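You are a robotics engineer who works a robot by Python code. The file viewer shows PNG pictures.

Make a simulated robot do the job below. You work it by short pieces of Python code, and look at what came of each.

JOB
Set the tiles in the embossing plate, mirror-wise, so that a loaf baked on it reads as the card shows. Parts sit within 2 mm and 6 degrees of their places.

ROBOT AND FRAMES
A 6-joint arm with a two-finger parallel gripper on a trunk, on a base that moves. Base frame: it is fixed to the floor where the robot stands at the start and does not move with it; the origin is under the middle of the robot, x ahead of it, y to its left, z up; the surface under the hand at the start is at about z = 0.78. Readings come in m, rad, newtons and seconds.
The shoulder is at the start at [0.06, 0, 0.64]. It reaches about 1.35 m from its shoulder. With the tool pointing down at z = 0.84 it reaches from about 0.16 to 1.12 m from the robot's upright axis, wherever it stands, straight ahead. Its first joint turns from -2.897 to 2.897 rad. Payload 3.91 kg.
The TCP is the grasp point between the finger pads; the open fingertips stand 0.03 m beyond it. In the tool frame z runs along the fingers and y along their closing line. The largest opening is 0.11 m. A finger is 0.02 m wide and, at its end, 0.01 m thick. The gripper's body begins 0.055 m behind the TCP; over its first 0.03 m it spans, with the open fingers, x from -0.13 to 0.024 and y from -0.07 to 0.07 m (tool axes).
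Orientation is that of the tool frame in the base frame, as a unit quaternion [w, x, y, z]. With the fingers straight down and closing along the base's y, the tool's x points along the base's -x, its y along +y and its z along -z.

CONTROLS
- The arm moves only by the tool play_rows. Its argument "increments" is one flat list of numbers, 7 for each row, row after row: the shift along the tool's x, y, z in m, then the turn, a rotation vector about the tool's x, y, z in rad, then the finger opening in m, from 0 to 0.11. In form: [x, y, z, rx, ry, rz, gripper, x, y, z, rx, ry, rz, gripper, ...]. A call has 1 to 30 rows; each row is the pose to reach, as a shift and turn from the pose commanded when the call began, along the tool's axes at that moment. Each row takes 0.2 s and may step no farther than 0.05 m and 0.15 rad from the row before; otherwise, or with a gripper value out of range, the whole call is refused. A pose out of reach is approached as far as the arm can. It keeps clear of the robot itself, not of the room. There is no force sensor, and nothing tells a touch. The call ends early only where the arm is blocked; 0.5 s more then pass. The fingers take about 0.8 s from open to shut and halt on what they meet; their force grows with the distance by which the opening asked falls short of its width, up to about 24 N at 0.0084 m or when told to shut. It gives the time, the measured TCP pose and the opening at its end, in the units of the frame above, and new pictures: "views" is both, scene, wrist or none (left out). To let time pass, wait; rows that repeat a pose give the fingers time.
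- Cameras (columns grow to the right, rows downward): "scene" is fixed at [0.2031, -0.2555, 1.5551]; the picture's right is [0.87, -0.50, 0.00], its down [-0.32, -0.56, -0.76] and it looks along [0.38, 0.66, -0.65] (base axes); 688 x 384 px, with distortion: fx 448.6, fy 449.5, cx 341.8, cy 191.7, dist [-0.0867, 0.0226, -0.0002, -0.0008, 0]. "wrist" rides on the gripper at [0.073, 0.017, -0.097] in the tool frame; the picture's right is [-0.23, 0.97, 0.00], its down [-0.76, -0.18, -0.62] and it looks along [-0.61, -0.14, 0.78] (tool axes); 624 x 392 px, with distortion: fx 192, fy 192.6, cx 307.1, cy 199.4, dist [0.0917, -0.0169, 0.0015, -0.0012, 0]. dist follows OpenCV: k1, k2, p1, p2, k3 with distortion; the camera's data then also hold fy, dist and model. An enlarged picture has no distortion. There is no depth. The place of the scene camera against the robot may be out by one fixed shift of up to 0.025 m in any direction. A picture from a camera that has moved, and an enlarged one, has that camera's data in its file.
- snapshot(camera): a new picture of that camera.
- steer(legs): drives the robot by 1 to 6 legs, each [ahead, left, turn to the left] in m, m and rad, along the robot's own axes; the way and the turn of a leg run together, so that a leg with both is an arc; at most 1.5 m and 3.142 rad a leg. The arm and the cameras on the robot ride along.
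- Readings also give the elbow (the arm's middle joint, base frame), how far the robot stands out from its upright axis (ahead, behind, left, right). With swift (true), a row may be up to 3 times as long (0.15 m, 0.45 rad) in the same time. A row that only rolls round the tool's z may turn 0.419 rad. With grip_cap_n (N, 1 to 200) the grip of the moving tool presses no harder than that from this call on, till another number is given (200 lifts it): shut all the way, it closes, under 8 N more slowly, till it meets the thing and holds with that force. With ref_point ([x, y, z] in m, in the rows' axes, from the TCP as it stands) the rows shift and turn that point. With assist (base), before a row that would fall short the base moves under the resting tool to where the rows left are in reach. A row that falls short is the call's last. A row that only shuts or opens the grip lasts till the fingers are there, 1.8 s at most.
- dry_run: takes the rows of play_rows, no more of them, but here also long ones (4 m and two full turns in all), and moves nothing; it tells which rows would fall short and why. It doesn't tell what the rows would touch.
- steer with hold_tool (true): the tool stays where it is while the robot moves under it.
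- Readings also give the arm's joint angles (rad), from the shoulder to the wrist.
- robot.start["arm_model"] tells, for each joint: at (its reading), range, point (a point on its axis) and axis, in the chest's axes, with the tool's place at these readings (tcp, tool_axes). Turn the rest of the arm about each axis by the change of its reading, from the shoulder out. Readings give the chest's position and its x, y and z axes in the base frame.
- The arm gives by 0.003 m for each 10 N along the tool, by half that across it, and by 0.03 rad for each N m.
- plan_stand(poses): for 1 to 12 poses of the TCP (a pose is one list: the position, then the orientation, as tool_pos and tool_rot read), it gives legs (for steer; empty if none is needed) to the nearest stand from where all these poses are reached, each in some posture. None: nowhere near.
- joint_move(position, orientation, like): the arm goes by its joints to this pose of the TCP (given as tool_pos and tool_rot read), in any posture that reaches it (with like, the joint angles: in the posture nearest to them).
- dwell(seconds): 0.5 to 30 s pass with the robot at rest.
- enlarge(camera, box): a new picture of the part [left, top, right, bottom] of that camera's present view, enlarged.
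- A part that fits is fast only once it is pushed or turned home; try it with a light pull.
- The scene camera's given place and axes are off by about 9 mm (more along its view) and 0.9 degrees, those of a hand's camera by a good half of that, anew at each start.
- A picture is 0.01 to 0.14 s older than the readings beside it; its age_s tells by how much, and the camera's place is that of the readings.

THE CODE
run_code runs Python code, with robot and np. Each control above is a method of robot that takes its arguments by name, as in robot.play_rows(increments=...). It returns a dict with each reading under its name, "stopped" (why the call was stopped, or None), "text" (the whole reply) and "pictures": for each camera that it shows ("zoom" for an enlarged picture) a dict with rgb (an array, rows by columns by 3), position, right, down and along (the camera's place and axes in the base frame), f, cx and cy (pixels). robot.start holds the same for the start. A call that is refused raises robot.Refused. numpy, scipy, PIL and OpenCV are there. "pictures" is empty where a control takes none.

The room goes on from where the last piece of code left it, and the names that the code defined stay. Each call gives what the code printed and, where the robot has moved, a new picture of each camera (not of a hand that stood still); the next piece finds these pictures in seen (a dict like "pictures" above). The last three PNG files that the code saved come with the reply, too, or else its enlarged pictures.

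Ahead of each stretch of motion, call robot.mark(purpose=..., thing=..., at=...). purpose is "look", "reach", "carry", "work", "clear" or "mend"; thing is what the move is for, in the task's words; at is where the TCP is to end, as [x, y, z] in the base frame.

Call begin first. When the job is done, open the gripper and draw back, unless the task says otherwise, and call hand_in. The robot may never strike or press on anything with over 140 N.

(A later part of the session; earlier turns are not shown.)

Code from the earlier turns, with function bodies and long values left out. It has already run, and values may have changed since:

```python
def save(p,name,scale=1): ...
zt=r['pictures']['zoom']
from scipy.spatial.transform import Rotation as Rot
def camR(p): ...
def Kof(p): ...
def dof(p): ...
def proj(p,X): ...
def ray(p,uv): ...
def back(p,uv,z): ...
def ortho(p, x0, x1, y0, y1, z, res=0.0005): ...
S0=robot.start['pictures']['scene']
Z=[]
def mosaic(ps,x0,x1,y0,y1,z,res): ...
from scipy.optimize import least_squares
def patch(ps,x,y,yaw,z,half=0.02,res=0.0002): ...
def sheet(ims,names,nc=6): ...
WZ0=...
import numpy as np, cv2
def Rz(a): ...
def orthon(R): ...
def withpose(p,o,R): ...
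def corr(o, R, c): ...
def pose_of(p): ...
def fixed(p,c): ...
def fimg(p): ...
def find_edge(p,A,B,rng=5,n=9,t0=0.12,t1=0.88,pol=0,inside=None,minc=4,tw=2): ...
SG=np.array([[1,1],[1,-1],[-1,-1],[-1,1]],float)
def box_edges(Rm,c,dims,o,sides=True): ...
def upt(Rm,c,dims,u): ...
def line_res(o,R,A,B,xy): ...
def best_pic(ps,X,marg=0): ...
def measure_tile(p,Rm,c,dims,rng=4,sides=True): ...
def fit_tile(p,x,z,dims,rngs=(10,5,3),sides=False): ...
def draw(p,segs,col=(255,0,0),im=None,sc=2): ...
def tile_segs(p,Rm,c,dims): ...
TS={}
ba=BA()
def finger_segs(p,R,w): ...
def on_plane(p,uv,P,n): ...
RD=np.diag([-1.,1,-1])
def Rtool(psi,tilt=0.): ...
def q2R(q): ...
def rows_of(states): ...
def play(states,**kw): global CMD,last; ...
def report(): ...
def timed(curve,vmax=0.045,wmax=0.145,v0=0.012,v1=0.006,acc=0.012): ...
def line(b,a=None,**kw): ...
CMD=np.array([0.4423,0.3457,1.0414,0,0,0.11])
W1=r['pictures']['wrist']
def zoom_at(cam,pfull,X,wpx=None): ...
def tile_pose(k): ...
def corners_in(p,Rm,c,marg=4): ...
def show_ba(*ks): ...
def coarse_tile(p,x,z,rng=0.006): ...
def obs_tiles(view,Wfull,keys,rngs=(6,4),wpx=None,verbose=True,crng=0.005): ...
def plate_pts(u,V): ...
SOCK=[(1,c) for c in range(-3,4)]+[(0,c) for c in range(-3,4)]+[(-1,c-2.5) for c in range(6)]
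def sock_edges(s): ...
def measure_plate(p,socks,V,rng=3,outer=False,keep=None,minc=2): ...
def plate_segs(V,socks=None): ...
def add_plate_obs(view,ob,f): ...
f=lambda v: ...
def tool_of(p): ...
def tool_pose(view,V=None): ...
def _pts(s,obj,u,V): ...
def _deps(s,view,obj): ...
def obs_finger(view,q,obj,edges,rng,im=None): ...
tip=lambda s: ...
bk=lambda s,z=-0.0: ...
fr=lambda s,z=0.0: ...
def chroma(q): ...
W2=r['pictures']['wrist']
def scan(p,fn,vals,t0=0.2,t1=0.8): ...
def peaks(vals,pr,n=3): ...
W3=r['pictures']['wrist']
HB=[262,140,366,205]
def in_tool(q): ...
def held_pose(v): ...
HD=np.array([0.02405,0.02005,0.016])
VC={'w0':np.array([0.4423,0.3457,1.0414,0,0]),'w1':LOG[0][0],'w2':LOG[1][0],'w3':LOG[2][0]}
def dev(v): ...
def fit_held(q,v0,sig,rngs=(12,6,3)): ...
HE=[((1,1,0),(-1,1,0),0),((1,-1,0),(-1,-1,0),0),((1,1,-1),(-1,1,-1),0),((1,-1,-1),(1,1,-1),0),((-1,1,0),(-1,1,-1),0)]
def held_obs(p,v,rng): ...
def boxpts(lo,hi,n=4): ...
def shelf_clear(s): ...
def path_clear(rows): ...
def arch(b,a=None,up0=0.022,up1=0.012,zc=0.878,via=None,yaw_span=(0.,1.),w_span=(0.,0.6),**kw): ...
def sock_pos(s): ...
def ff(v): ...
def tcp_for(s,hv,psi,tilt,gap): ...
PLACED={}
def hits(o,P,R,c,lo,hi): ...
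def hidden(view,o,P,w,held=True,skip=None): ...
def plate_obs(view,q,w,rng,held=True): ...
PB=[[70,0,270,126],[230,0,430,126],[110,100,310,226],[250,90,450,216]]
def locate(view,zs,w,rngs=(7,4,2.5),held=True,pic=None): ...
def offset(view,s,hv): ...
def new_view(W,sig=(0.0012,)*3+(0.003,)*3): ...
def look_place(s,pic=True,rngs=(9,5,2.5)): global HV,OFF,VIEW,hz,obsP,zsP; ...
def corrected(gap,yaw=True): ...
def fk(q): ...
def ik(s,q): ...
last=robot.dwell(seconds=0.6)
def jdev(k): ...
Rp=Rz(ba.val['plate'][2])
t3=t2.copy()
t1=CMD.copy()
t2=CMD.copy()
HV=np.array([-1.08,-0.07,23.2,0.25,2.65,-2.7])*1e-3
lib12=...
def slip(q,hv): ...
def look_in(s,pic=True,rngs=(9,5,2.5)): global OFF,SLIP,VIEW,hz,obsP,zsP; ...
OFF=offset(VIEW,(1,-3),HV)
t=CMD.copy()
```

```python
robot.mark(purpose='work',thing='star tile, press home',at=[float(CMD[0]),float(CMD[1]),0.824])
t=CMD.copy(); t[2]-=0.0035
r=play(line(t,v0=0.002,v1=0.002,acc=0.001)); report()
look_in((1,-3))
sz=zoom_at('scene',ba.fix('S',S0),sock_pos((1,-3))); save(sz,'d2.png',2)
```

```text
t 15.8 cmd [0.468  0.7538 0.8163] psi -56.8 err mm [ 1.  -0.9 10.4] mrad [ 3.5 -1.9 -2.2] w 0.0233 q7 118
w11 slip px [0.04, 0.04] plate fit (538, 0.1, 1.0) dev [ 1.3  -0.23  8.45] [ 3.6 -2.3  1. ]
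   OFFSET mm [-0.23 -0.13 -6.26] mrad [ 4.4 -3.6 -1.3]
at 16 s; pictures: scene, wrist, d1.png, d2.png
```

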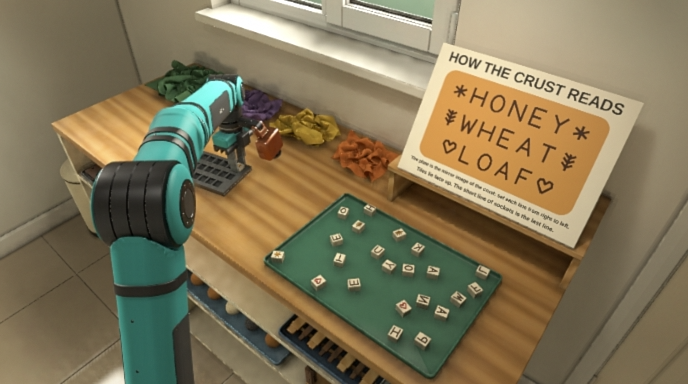

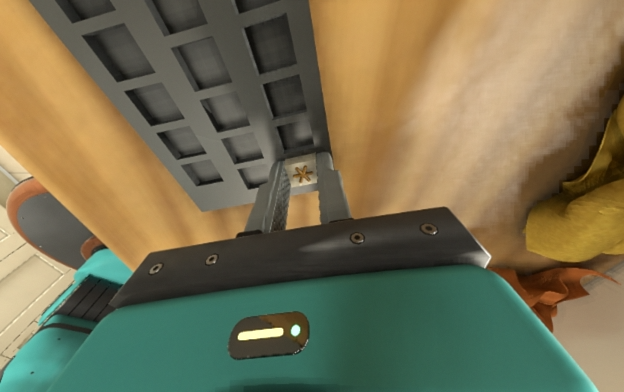

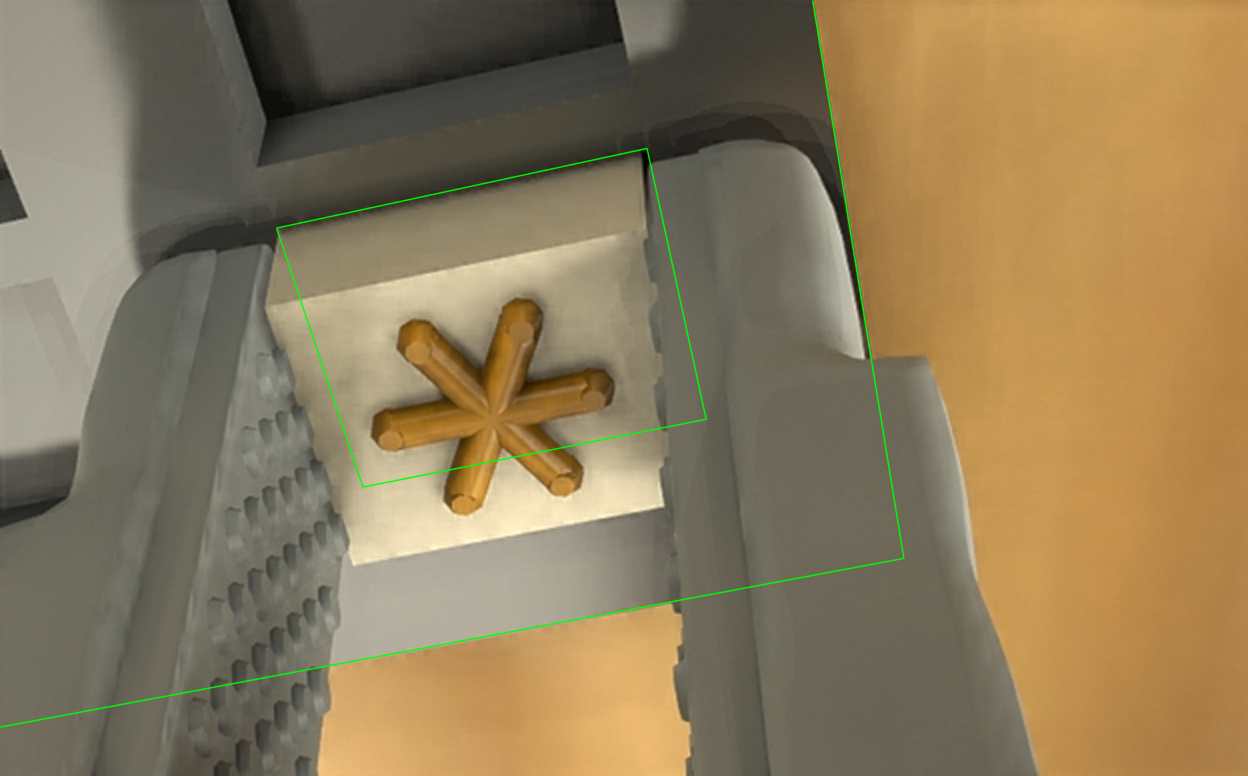

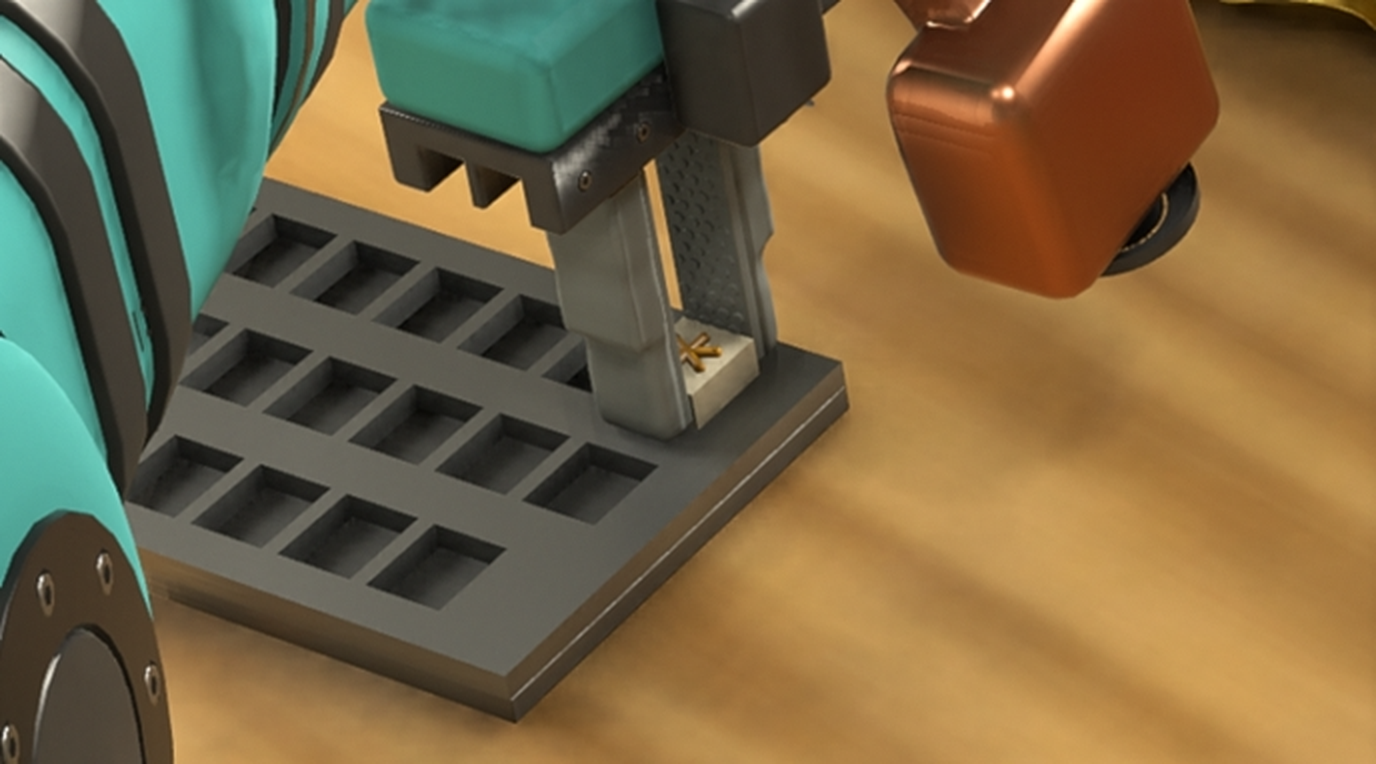

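```python
robot.mark(purpose='clear',thing='star tile',at=[float(CMD[0]),float(CMD[1]),0.84])
t=CMD.copy(); t[2]+=0.0075
t2=t.copy(); t2[5]=0.031
t3=t2.copy(); t3[2]+=0.016
r=play([t,t2]+list(line(t3,a=t2,v0=0.006,v1=0.008,acc=0.004))); report()
W=robot.snapshot(camera='wrist')['pictures']['wrist']; VIEW=new_view(W)
PLACED[(1,-3)]='star1'
hz=robot.enlarge(camera='wrist',box=[255,115,375,190])['pictures']['zoom']
zsP=[robot.enlarge(camera='wrist',box=b)['pictures']['zoom'] for b in PB]
obsP,e2=locate(VIEW,zsP,0.031,rngs=(9,5,2.5),held=False); print(e2,dev(VIEW))
def fit_placed(view,q,s,h0=0.009):
    p=ba.fix(view,q); o,R=pose_of(p); Rp=Rz(ba.val['plate'][2]); c0=sock_pos(s); v=np.array([0,0,h0,0.])
    pose=lambda v:(Rp@Rz(v[3]),c0+Rp@v[:3])
    for rng in (6,3):
        ob=measure_tile(p,*pose(v),HD,rng,False)
        f=lambda v:p['f']*line_res(o,R,upt(*pose(v),HD,ob[:,:3]),upt(*pose(v),HD,ob[:,3:6]),ob[:,6:])
        s_=least_squares(f,v,loss='cauchy',f_scale=0.5,x_scale=[1e-3]*3+[0.05]); v=s_.x
    return v,len(ob),np.median(abs(s_.fun)),draw(p,tile_segs(p,*pose(v),[HD[0],HD[1],v[2]])+plate_segs(ba.val,[s]))
v,n,e,im=fit_placed(VIEW,hz,(1,-3)); print(v*1e3,n,e); save(im,'d1.png')
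```

```text
t 17.3 cmd [0.468  0.7538 0.8398] psi -56.8 err mm [ 1.8 -1.3  1.4] mrad [ 1.8 -1.  -2.2] w 0.0312 q7 118
(615, 0.1, 0.97) (array([ 1.39, -0.36,  1.07]), array([ 2.5, -1.2,  1. ]))
[-0.1337  0.0404 10.1992 -2.2138] 35 0.13171781940218044
at 17 s; pictures: scene, wrist, d1.png
```

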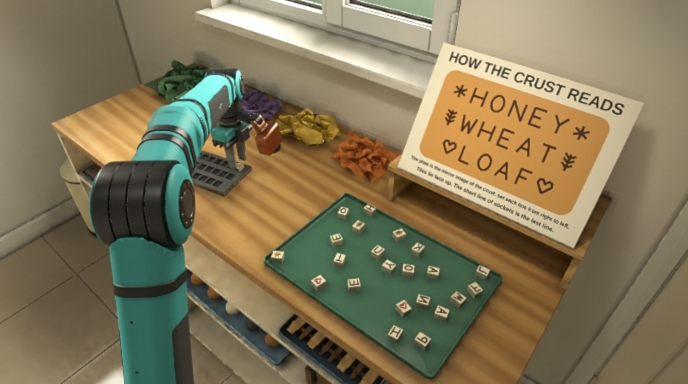

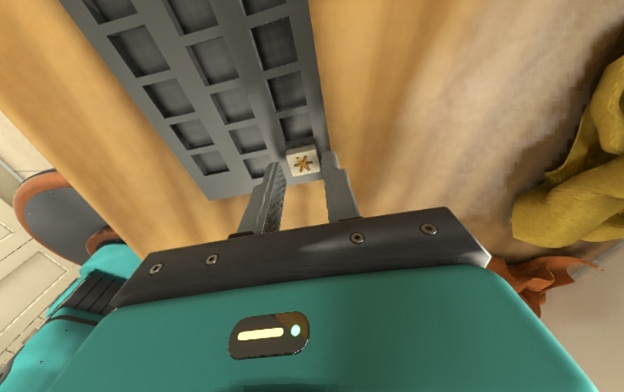

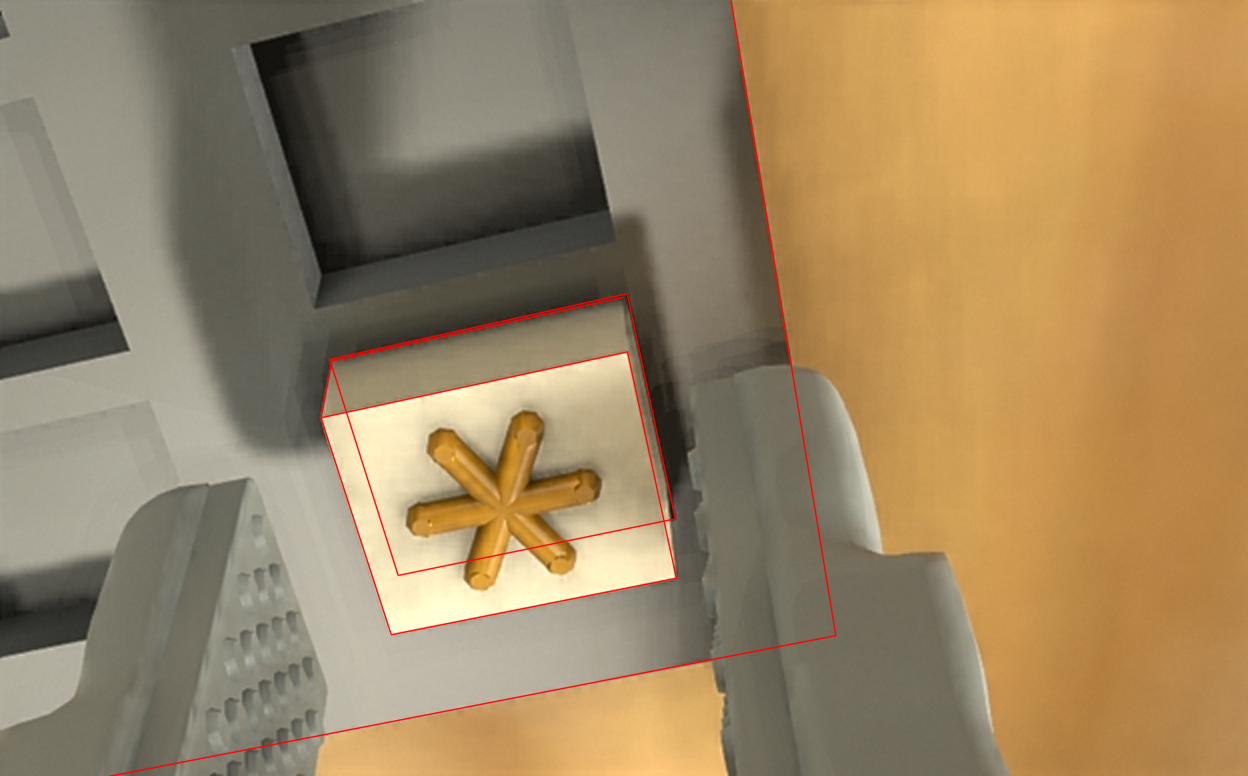

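```python
ds=np.arange(0.003,0.012,0.00005)
for q,s_,ee in [(hz,(1,-2),(1,2)),(zsP[2],(0,-3),(1,2)),(zsP[2],(0,-2),(1,2)),(zsP[2],(-1,-1.5),(1,2)),(zsP[2],(-1,-2.5),(1,2))]:
    p=ba.fix(VIEW,q)
    for i in range(4):
        ua,ub=sock_edges(s_)[i]; A,B=plate_pts(ua,ba.val),plate_pts(ub,ba.val); mid=(A+B)/2; nrm=sock_pos(s_)-mid
        if (p['position']-mid)@nrm/np.linalg.norm(nrm)>0.025:
            print(s_,i,[(float(a),b) for a,b in peaks(ds,scan(p,lambda d:(A-[0,0,d],B-[0,0,d]),ds,0.4,0.6),2)])
sz=zoom_at('scene',ba.fix('S',S0),sock_pos((1,-3)))
pa=ba.fix(VIEW,hz); pb=ba.fix('S',sz); Rp=Rz(ba.val['plate'][2]); c0=sock_pos((1,-3))
pose=lambda v:(Rp@Rz(v[3]),c0+Rp@v[:3]); v=np.array([0,0,0.0097,0,0])
oa=measure_tile(pa,*pose(v),HD,5,False); ob=measure_tile(pb,*pose(v),HD,3,False)
def f(v):
    d=HD+[v[4],v[4],0]
    return np.concatenate([p['f']*line_res(*pose_of(p),upt(*pose(v),d,o[:,:3]),upt(*pose(v),d,o[:,3:6]),o[:,6:]) for p,o in ((pa,oa),(pb,ob))])
s_=least_squares(f,v,loss='cauchy',f_scale=0.3,x_scale=[1e-3]*3+[0.05,1e-3]); print(s_.x*1e3,s_.fun.round(1))
save(draw(pb,tile_segs(pb,*pose(s_.x),[HD[0],HD[1],s_.x[2]])+plate_segs(ba.val,SOCK[1:])),'d1.png')
```

```text
(1, -2) 1 [(6.7, 3.7), (7.6, 0.7)]
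(1, -2) 2 [(7.0, 5.4), (10.6, 0.5)]
(0, -3) 1 [(7.2, 0.5), (6.55, 0.3)]
(0, -3) 2 [(6.95, 2.9), (8.35, 2.2)]
(0, -2) 1 [(9.45, 0.8), (6.75, 0.8)]
(0, -2) 2 [(7.0, 4.4), (8.7, 2.0)]
(-1, -1.5) 1 [(6.85, 1.1), (10.3, 0.6)]
(-1, -1.5) 2 [(8.05, 2.0), (7.85, 2.0)]
(-1, -2.5) 1 [(6.9, 2.4), (9.65, 0.6)]
(-1, -2.5) 2 [(7.0, 5.3), (7.95, 2.3)]
[-0.1515 -0.0161 10.1004 -2.8052  0.0033] [-5.2 -5.3 -5.2 -5.2 -5.1 -5.1 -3.8 -2.5 -1.4  0.2  0.1  0.1  0.1  0.1  0.2  0.1  0.1  0.2 -0.1 -0.1 -0.  -0.2 -0.  -0.1 -0.1  0.  -0.3 -0.   0.1  0.1 -0.
  0.1  0.   0.   0.1  0.1 -0.3 -0.2 -0.2 -0.2 -0.2 -0.2 -0.2 -0.2 -0.2 -0.2 -0.2 -0.2 -0.2 -0.2 -0.1 -0.1 -0.1 -0.1  0.2  0.1  0.1  0.1  1.1  0.3  0.1 -0. ]
at 17 s; pictures: d1.png
```

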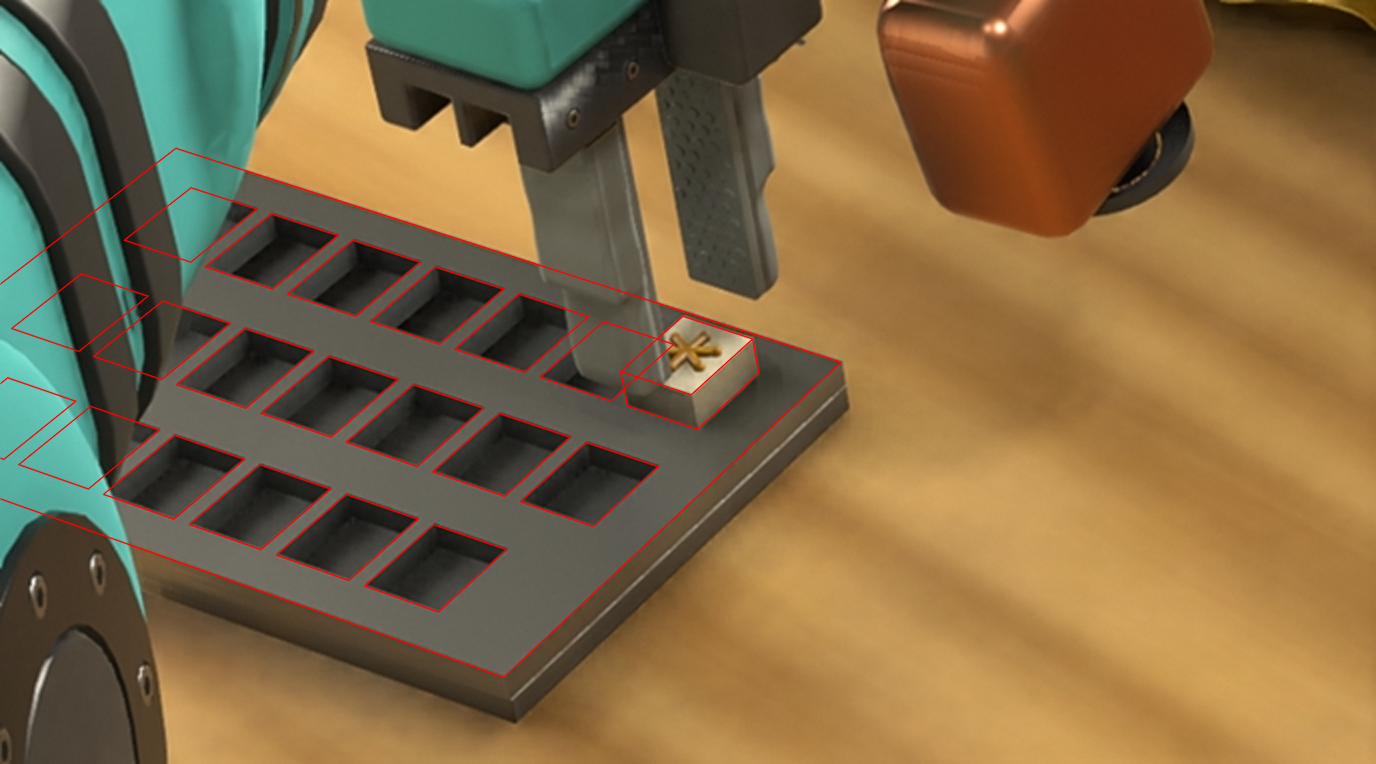

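```python
for k in ['w5','w7']: pass
pa=ba.fix('w0',WZ0[0]); pb=ba.fix('S',Z[1])
ims=[]
for z in (0.784,0.788,0.792,0.796):
    a=ortho(pa,0.395,0.475,0.36,0.44,z,0.00025); b=ortho(pb,0.395,0.475,0.36,0.44,z,0.00025); c_=ortho(ba.fix('w2',W2),0.395,0.475,0.36,0.44,z,0.00025)
    col=np.vstack([a[:320,:320],b[:320,:320],c_[:320,:320]]).copy()
    for i in range(0,320,40):
        col[:,i]=(col[:,i]*0.6+100).astype(np.uint8)
    for i in range(0,960,40): col[i]=(col[i]*0.6+100).astype(np.uint8)
    ims.append(col)
save(np.hstack(ims),'d1.png')
def poly(c,yaw,x0,x1,y0,y1,n=12):
    g=np.stack(np.meshgrid(np.linspace(x0,x1,n),np.linspace(y0,y1,n)),-1).reshape(-1,2); return c+g@Rz(yaw)[:2,:2].T
def finger_clear(k,w,others):
    x=ba.val['t_'+k]; P=np.vstack([poly(x[:2],x[2],w/2,w/2+0.0105,-0.01,0.01),poly(x[:2],x[2],-w/2-0.0105,-w/2,-0.01,0.01)]); best=(9,None)
    for o in others:
        if o==k: continue
        y=ba.val['t_'+o]; l=abs((P-y[:2])@Rz(y[2])[:2,:2])-[0.012,0.01]; d=np.linalg.norm(np.maximum(l,0),axis=1).min()
        if d<best[0]: best=(d,o)
    return round(best[0]*1e3,1),best[1]
ORDER=['star1','H1','O2','N','E1','Y','star2','wheat2','W','H2','E2','A2','T','wheat1','heart1','L','O1','A1','F','heart2']
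left=[k for k in TS if k!='star1']
for k in ORDER[1:]:
    print(k,finger_clear(k,0.036,left)); left.remove(k)
```

```text
H1 (np.float64(18.5), 'heart1')
O2 (np.float64(30.6), 'wheat2')
N (np.float64(1.5), 'A1')
E1 (np.float64(29.2), 'heart2')
Y (np.float64(0.4), 'O1')
star2 (np.float64(77.7), 'heart2')
wheat2 (np.float64(23.0), 'E2')
W (np.float64(22.1), 'F')
H2 (np.float64(66.4), 'wheat1')
E2 (np.float64(34.9), 'T')
A2 (np.float64(11.7), 'O1')
T (np.float64(32.6), 'heart2')
wheat1 (np.float64(33.7), 'U')
heart1 (np.float64(34.7), 'P')
L (np.float64(33.4), 'F')
O1 (np.float64(38.6), 'K')
A1 (np.float64(53.6), 'P')
F (np.float64(114.3), 'K')
heart2 (np.float64(112.7), 'U')
at 17 s; pictures: d1.png
```

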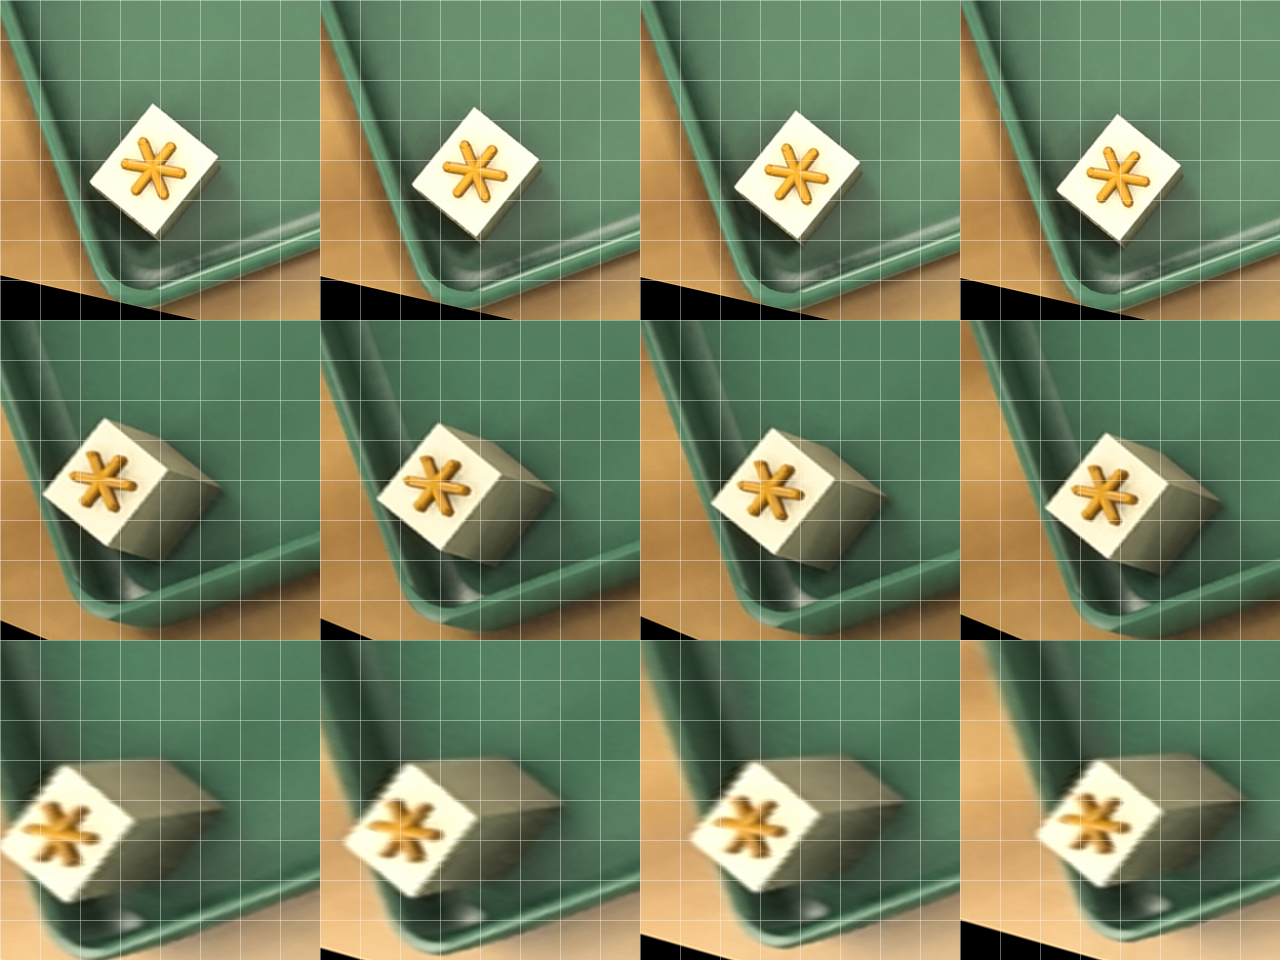

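```python
qS=ba.fix('S',S0)
top=mosaic([ba.fix('S',z) for z in Z+[zt]],0.36,0.86,-0.04,0.56,0.7955,0.0005)
save(top,'d1.png')
w1top=ortho(ba.fix('w1',W1),0.36,0.86,-0.04,0.56,0.7955,0.0005); save(w1top,'d2.png')
```

```text
at 17 s; pictures: d1.png, d2.png
```

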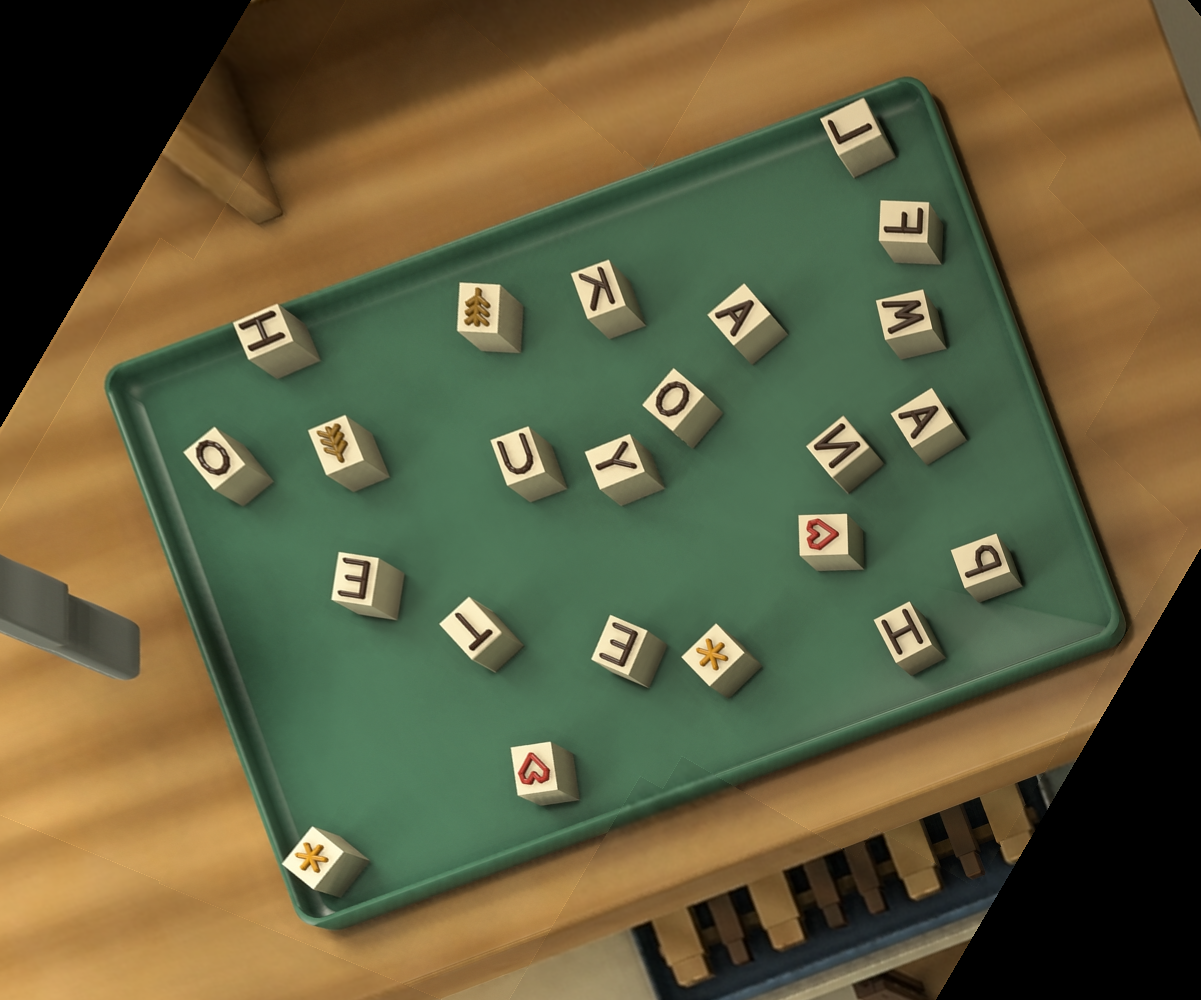

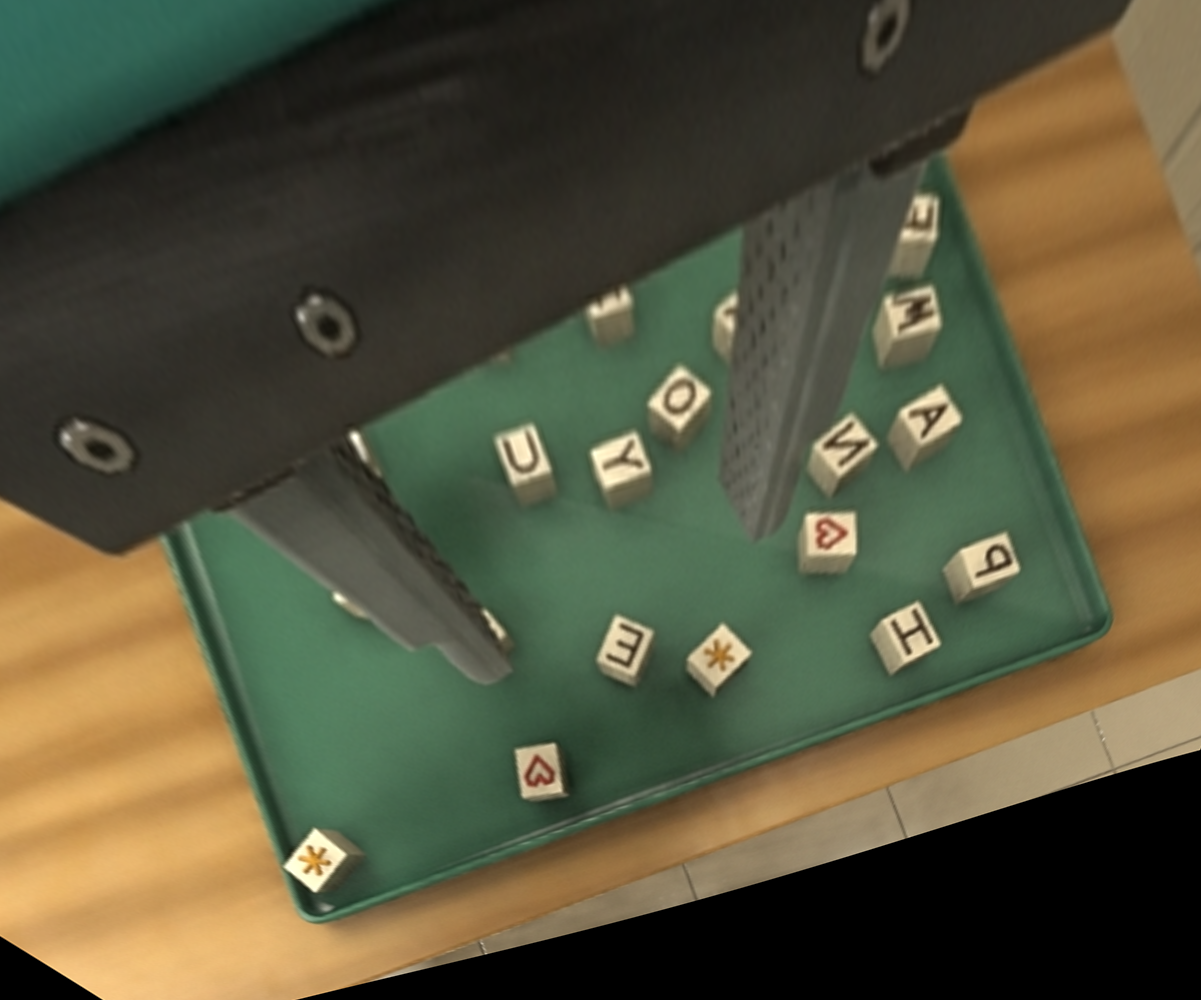

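```python
px2w=lambda c,r_:np.array([0.86-r_*0.0005,0.56-c*0.0005])
cs=np.array([px2w(102,372),px2w(922,68),px2w(1118,634),px2w(305,932)])
tr=np.array([*cs.mean(0),np.radians(20.2),0.148,0.216,0.7935,0.002])  # centre, yaw, half sizes of the rail's axis, its height, radius
def rail(tr,i):
    Rr=Rz(tr[2]); f_=lambda s:np.array([tr[0],tr[1],tr[5]])+Rr@np.r_[s*tr[3:5],0]
    mid=(SG[i]+SG[(i+1)%4])/2
    return f_(SG[i]),f_(SG[(i+1)%4]),Rr@np.r_[mid,0]
def sil(tr,i,o):
    A,B,n=rail(tr,i); d=(B-A)/np.linalg.norm(B-A); m_=np.cross(d,o-A); m_/=np.linalg.norm(m_)
    if m_@n<0: m_=-m_
    return A+m_*tr[6],B+m_*tr[6]
pics=[(ba.fix('S',z),(0,3)) for z in Z]+[(ba.fix('w0',z),(0,1,2,3)) for z in WZ0]+[(ba.fix(k,w),(1,2,3)) for k,w in (('w1',W1),('w2',W2),('w3',W3))]
pics=[(chroma(p),e) for p,e in pics]
def undist_obs(p,xy):
    uv=xy*p['f']+[p['cx'],p['cy']]; d=ray(p,uv)@camR(p); return d[:,:2]/d[:,2:]
for it in range(3):
    OB=[]
    for p,es in pics:
        for i in es:
            A,B=sil(tr,i,p['position'])
            if (p['position']-A)@rail(tr,i)[2]>0.005: continue
            for a in np.arange(0.06,0.92,0.06):
                xy=find_edge(p,A+(B-A)*a,A+(B-A)*(a+0.06),rng=(8,5,3)[it]*(1 if p['f']>400 else 0.4),n=2,minc=12)
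                if len(xy): OB.append((p,i,undist_obs(p,xy)))
    f=lambda t:np.concatenate([line_res(*pose_of(p),*sil(t,i,p['position']),xy)*np.linalg.norm(p['position']-rail(t,i)[0])*1e3 for p,i,xy in OB])
    s=least_squares(f,tr,loss='cauchy',f_scale=0.3,x_scale=1e-3); tr=s.x; print(tr,len(s.fun),np.median(abs(s.fun)),[sum(o[1]==i for o in OB) for i in range(4)])
def rim_clear(P):
    l=abs((P-tr[:2])@Rz(tr[2])[:2,:2]); return (tr[3:5]-tr[6]-l).min()
def fingers(c,yaw,w): return [poly(c,yaw,w/2,w/2+0.0105,-0.01,0.01,2),poly(c,yaw,-w/2-0.0105,-w/2,-0.01,0.01,2)]
im=mosaic([ba.fix('S',z) for z in Z+[zt]],0.36,0.86,-0.04,0.56,0.7997,0.0005).copy()
w2px=lambda P:np.c_[(0.56-P[:,1])/0.0005,(0.86-P[:,0])/0.0005].round().astype(np.int32)
cv2.polylines(im,[w2px(poly(tr[:2],tr[2],-tr[3]+tr[6],tr[3]-tr[6],-tr[4]+tr[6],tr[4]-tr[6],2))[[0,1,3,2]]],True,(255,255,0),1)
for k in ORDER[1:]:
    x=ba.val['t_'+k]; F=fingers(x[:2],x[2],0.036)
    for P in F: cv2.polylines(im,[w2px(P)[[0,1,3,2]]],True,(255,0,0),1)
    c_=rim_clear(np.vstack(F))
    if c_<0.012: print(k,'finger-rim %.1f'%(c_*1e3),'tile-rim %.1f'%(1e3*rim_clear(poly(x[:2],x[2],-.012,.012,-.01,.01,2))))
save(im,'d1.png')
```

```text
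[0.591  0.2486 0.351  0.168  0.2163 0.7884 0.0055] 209 0.18849257063815464 [21, 46, 0, 48]
[0.5847 0.2463 0.351  0.1765 0.218  0.7909 0.0025] 206 0.2198421072845873 [22, 42, 0, 52]
[0.5917 0.2489 0.351  0.17   0.2191 0.7916 0.0013] 198 0.13733885167024681 [21, 40, 0, 49]
star2 finger-rim -9.5 tile-rim 4.7
H2 finger-rim 2.8 tile-rim 3.6
wheat1 finger-rim 9.8 tile-rim 24.9
L finger-rim 6.2 tile-rim 7.8
F finger-rim 0.5 tile-rim 15.7
at 17 s; pictures: d1.png
```

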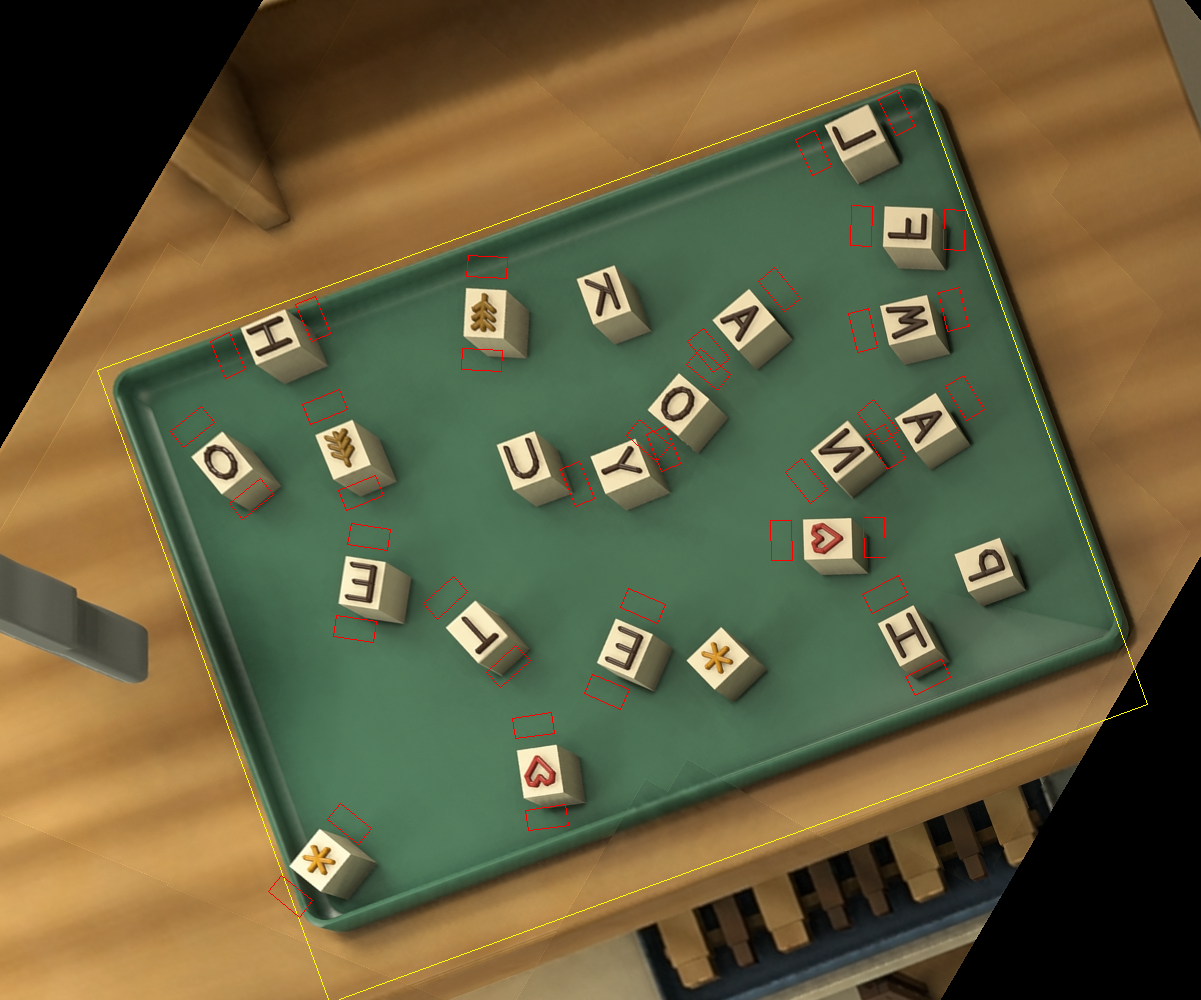

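```python
lib13=r'''
def Rs(s): return Rtool(s[3],s[4])@Rot.from_rotvec([s[6] if len(s)>6 else 0,0,0]).as_matrix()
def angles(Rt,near):
    e=Rot.from_matrix(Rt@RD.T).as_euler('ZYX'); return near+(e[0]-near+np.pi)%(2*np.pi)-np.pi,e[1],-e[2]
def rows_of(states):
    P0=CMD[:3]; R0=Rs(CMD); out=[]
    for s in states:
        out+=list(R0.T@(s[:3]-P0))+list(Rot.from_matrix(R0.T@Rs(s)).as_rotvec())+[float(np.clip(s[5],0,0.11))]
    return [float(v) for v in out]
def report():
    print('t',last['clock'],'cmd',CMD[:3],'psi %.1f'%np.degrees(CMD[3]),'read-cmd mm',((np.array(last['tool_pos'])-CMD[:3])*1e3).round(1),'w',last['width'],'q7 %.0f'%np.degrees(last['joint angles'][-1]))
def dev(v):
    pt,Rt=tool_pose(v); cm=VC[v]
    return ((pt-cm[:3])*1e3).round(2),(Rot.from_matrix(Rt@Rs(cm).T).as_rotvec()*1e3).round(1)
def timed(curve,vmax=0.047,wmax=0.143,v0=0.012,v1=0.004,acc=0.010):
    d=np.diff(curve,axis=0); dl=np.linalg.norm(d[:,:3],axis=1); da=np.linalg.norm(d[:,[3,4,6]],axis=1)
    s=np.r_[0,np.cumsum(dl)]; sm=(s[1:]+s[:-1])/2
    v=np.minimum(vmax,np.minimum(np.sqrt(v0**2+2*acc*sm),np.sqrt(v1**2+2*acc*(s[-1]-sm))))
    t=np.r_[0,np.cumsum(np.maximum(dl/v,da/wmax)+1e-9)]
    n=max(1,int(np.ceil(t[-1]-1e-3))); ts=np.linspace(0,t[-1],n+1)[1:]
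    return np.stack([np.interp(ts,t,curve[:,i]) for i in range(7)],1)
def arch(b,a=None,up0=0.028,up1=0.02,zc=0.885,via=None,yaw_span=(0.,1.),w_span=(0.02,0.3),**kw):
    a=(CMD if a is None else a).copy(); b=np.array(b,float)
    A=a[:3]+[0,0,up0]; B=b[:3]+[0,0,up1]; zc=max(zc,A[2]+0.005,B[2]+0.005)
    K=[np.r_[A[:2],zc]]+[np.r_[v,zc] if len(v)==2 else np.array(v) for v in (via or [])]+[np.r_[B[:2],zc]]
    t=np.linspace(0,1,60)[:,None]; P=[a[:3]+(A-a[:3])*t]
    pts=[A]+K+[B]; cur=A
    for i in range(1,len(pts)-1):
        p0,p1,p2=pts[i-1],pts[i],pts[i+1]
        l0=np.linalg.norm(p1-p0); l1=np.linalg.norm(p2-p1)
        e0=p0 if i==1 else p1+(p0-p1)*min(0.5,0.12/l0); e1=p2 if i==len(pts)-2 else p1+(p2-p1)*min(0.5,0.12/l1)
        P+=[cur+(e0-cur)*t,(1-t)**2*e0+2*t*(1-t)*p1+t*t*e1]; cur=e1
    P.append(B+(b[:3]-B)*t); P=np.vstack(P)
    h=np.r_[0,np.cumsum(np.linalg.norm(np.diff(P[:,:2],axis=0),axis=1))]; h/=h[-1]
    u=np.clip((h-yaw_span[0])/(yaw_span[1]-yaw_span[0]),0,1); w=(h>w_span[0])*1.0
    L=lambda i,u:a[i]+(b[i]-a[i])*u
    rows=timed(np.c_[P,L(3,u),L(4,u),L(5,w),L(6,u)],**kw)
    rows[:,5]=np.where(abs(rows[:,5]-a[5])<1e-9,a[5],b[5])
    return rows
DEV_T=np.array([0.0006,-0.0003,0.0008]); DEV_P=np.array([0.0012,-0.0005,0.0009]); GD=0.0228
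def grasp_state(k,psi_deg,w=0.036,shift=(0,0),tilt=0.,gd=None):
    x=ba.val['t_'+k]; n=np.round((np.radians(psi_deg)-(x[2]-np.pi/2))/np.pi); psi=x[2]-np.pi/2+n*np.pi
    assert abs(np.degrees(psi)-psi_deg)<10
    R=Rtool(psi,tilt); top=np.r_[x[:2],ba.val['zt'][0]]
    return np.r_[top-R@np.array([-shift[0],-shift[1],gd or GD])-DEV_T,psi,tilt,w,0],('A' if n%2==0 else 'B')
def check(rows,what):
    c=path_clear(rows); az=np.arctan2(rows[:,1],rows[:,0]-0.06); q7=np.degrees(az-rows[:,3])
    print(what,len(rows),'rows; shelf clearance',c,'q7 %.0f..%.0f'%(q7.min(),q7.max()))
    assert min(c.values())>=8 and abs(q7).max()<169.8
    d=robot.dry_run(increments=rows_of(rows[:30]))['text']
    assert 'every row is in reach' in d,d
def coarse_held(q,v0):
    p=in_tool(q); im=fimg(p); best=None
    for dx in np.arange(-0.003,0.00301,0.0001):
        v=np.array(v0,float); v[0]+=dx; Rm,c=held_pose(v); sc=0
        for (ua,ub,_),wt in zip(HE[:3],(1,1,1)):
            A,B=upt(Rm,c,HD,ua),upt(Rm,c,HD,ub); uv=proj(p,A+(B-A)*np.linspace(0.2,0.8,24)[:,None]).astype(np.float32)
            g=cv2.remap(im,uv[None,:,0],uv[None,:,1]+1.5,cv2.INTER_LINEAR)-cv2.remap(im,uv[None,:,0],uv[None,:,1]-1.5,cv2.INTER_LINEAR)
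            sc+=wt*np.log(2+np.linalg.norm(np.median(g[0],0)))
        if best is None or sc>best[0]: best=(sc,v)
    return best[1]
def look_held(v0,pic='d1.png'):
    global HV,hz
    hz=robot.enlarge(camera='wrist',box=HB)['pictures']['zoom']
    v=coarse_held(hz,v0); HV,e,im=fit_held(hz,v,np.array([.003,.0005,.0015,.003,.01,.005]),rngs=(5,3))
    print('held',(HV*1e3).round(2),e)
    if pic: save(im,pic)
    return e
def pick(k,psi_deg,name,w=0.036,shift=(0,0),tilt=0.,gd=None,**kw):
    global CUR
    g,opt=grasp_state(k,psi_deg,w,shift,tilt,gd); CUR=dict(k=k,opt=opt,name=name)
    kw.setdefault('up0',0.006); kw.setdefault('up1',0.026)
    rows=arch(g,**kw); c=g.copy(); c[5]=0.018
    check(rows,'reach')
    robot.mark(purpose='reach',thing=name,at=[float(v) for v in g[:3]])
    play(list(rows)+[g,c]); report()
    assert 0.0222<last['width']<0.0242
    return look_held([-shift[0],0,gd or GD,0,-tilt,0])
TAU=np.radians(2.0); LEAD=np.array([-1.,1.])
def place_state(s,d,tau,devp,near,devyaw=0.):
    """command that puts the held tile's bottom centre at d (plate axes) from the socket's mouth"""
    Rp=Rz(ba.val['plate'][2]); Rm,c=held_pose(HV); bot=upt(Rm,c,HD,[0,0,-1])
    Rt=Rp@Rot.from_rotvec([-tau*LEAD[1],tau*LEAD[0],0]).as_matrix()@(np.eye(3) if CUR['opt']=='A' else Rz(np.pi))@Rm.T
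    psi,t,r_=angles(Rt,near)
    return np.r_[sock_pos(s)+Rp@np.array(d)-Rt@bot-devp,psi-devyaw,t,CMD[5],r_]
def carry(s,psi_deg,**kw):
    CUR['s']=s; h=place_state(s,np.r_[-0.00045*LEAD,0.004],TAU,DEV_P,np.radians(psi_deg))
    assert abs(np.degrees(h[3])-psi_deg)<10,np.degrees(h[3])
    kw.setdefault('up1',0.02); rows=arch(h,**kw); check(rows,'carry')
    robot.mark(purpose='carry',thing=CUR['name'],at=[float(v) for v in h[:3]-[0,0,0.01]])
    play(list(rows)+[h]); report(); look_place(s)
'''
exec(lib13)
CMD=np.r_[CMD[:6],0]
pick('H1',-63,'H tile')
```

```text
reach 19 rows; shelf clearance {'body': 171, 'over': 154, 'cam': 257, 'wrist': 224} q7 75..118
t 23.0 cmd [0.5418 0.1072 0.8217] psi -62.6 read-cmd mm [ 1.  -1.  -0.1] w 0.0233 q7 75
held [ 0.57 -0.1  22.    0.96 -4.48 -5.18] [(11, 0.03), (11, -0.07), (11, 0.08), (2, -1.03), (5, 0.14)]
at 23 s; pictures: scene, wrist, d1.png
```

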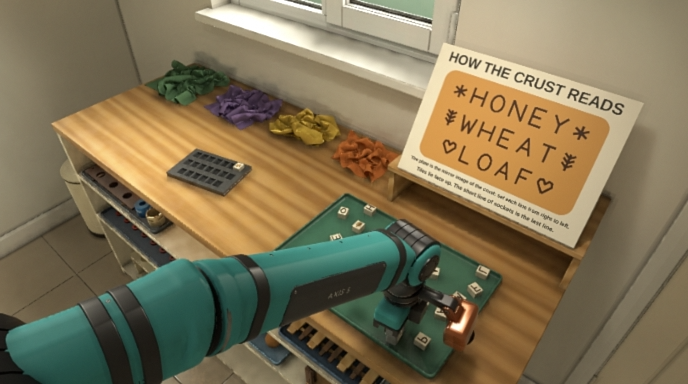

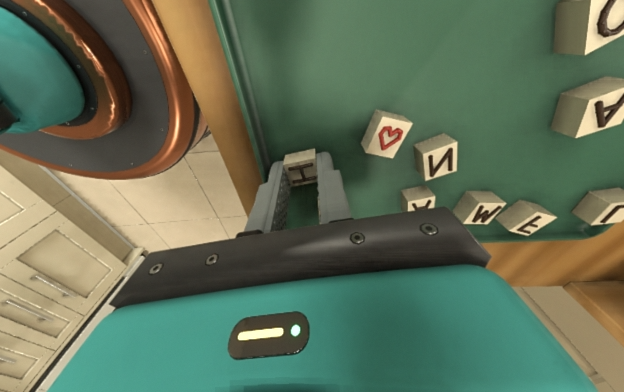

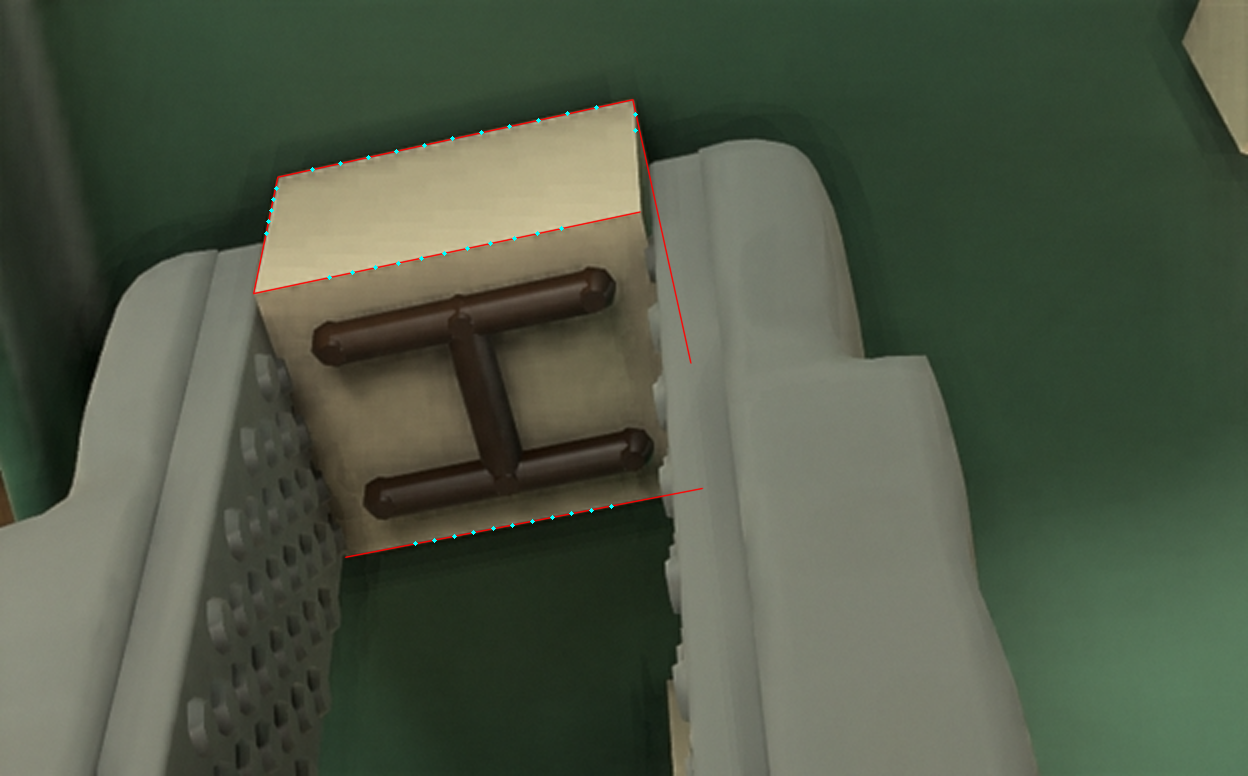

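```python
lib14=r'''
TRAY=set(TS)-{'star1','H1'}
def visible_tiles(view,W,n=5):
    p=ba.fix(view,W); o=p['position']; out=[]
    for k in TRAY:
        Rm,c=tile_pose(k); P=upt(Rm,c,HD*1.15,np.c_[np.vstack([SG,SG*[1,0],SG*[0,1]]),np.zeros(12)]); uv=proj(p,P)
        if uv[:,0].min()<8 or uv[:,0].max()>616 or uv[:,1].min()<8 or uv[:,1].max()>250 or hidden(view,o,P,0.024).any(): continue
        out.append((np.linalg.norm(c-o),k))
    return [k for d,k in sorted(out) if d<0.36][:n]
def grasp_depth():
    global VIEW,WG
    WG=robot.snapshot(camera='wrist')['pictures']['wrist']; VIEW=new_view(WG); keys=visible_tiles(VIEW,WG)
    n0=len(ba.obs); obs_tiles(VIEW,WG,keys,rngs=(8,5),wpx=140,verbose=False); mine=ba.obs[n0:]; key='v_'+VIEW
    if len(mine)<2: del ba.obs[n0:]; print('few tiles in view',keys); return None
    def f(v):
        V=dict(ba.val); V[key]=v; return np.concatenate([ba.res(o,V) for o in mine]+[0.5*v/ba.prior[key][1]])
    s=least_squares(f,ba.val[key],loss='cauchy',f_scale=0.7,x_scale=[1e-3]*3+[5e-3]*3); ba.val[key]=s.x
    pt,Rt=tool_pose(VIEW); t=Rt.T@(tile_pose(CUR['k'])[1]-pt)
    print(VIEW,[o[1] for o in mine],'res %.2f'%np.median(abs(s.fun)),'dev',*dev(VIEW),'tile in tool',(t*1e3).round(2))
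    return t
HE=HE[:3]+[HE[4]]
def held_obs(p,v,rng):
    Rm,c=held_pose(v); ob=[]
    for i,(ua,ub,pol) in enumerate(HE):
        t0,t1=[(0.2,0.85),(0.25,0.8),(0.1,0.9),(0.45,0.9)][i]
        for xy in find_edge(p,upt(Rm,c,HD,ua),upt(Rm,c,HD,ub),rng=rng,n=11 if i<3 else 7,t0=t0,t1=t1,minc=0.8,tw=4 if i<3 else 2): ob.append(np.r_[ua,ub,xy,i])
    return np.array(ob)
def look_held(v0,pic='d1.png'):
    global HV,hz,HPRI
    t=grasp_depth(); v0=np.array(v0,float); v0[1]=-0.00007; sg=np.array([.003,.00006,.001,.002,.01,.004])
    if t is not None: v0[0]=t[0]; v0[2]=t[2]; sg[2]=0.00008
    hz=robot.enlarge(camera='wrist',box=HB)['pictures']['zoom']
    v=coarse_held(hz,v0); HV,e,im=fit_held(hz,v,sg,rngs=(5,3))
    print('held',(HV*1e3).round(2),e[:4])
    if pic: save(im,pic)
    return e
HSIG=np.array([.001,.00006,.00012,.002,.01,.004])
'''
exec(lib14)
look_held([0,0,GD,0,0,0],'d3.png')
carry((1,-2),-57)
```

```text
w13 ['heart1', 'N'] res 0.15 dev [ 0.59 -0.38  0.51] [-1.8 -0.1  0.1] tile in tool [ 0.1   0.06 22.51]
held [ 0.51 -0.11 22.12  0.63 -4.08 -4.7 ] [(11, 0.08), (11, -0.19), (11, 0.11), (7, -0.05)]
Traceback (most recent call last):
  File "code38", line 42, in <module>
    carry((1,-2),-57)
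    ~~~~~^^^^^^^^^^^^
AssertionError: -236.87244555944105
at 23 s; pictures: d3.png
```

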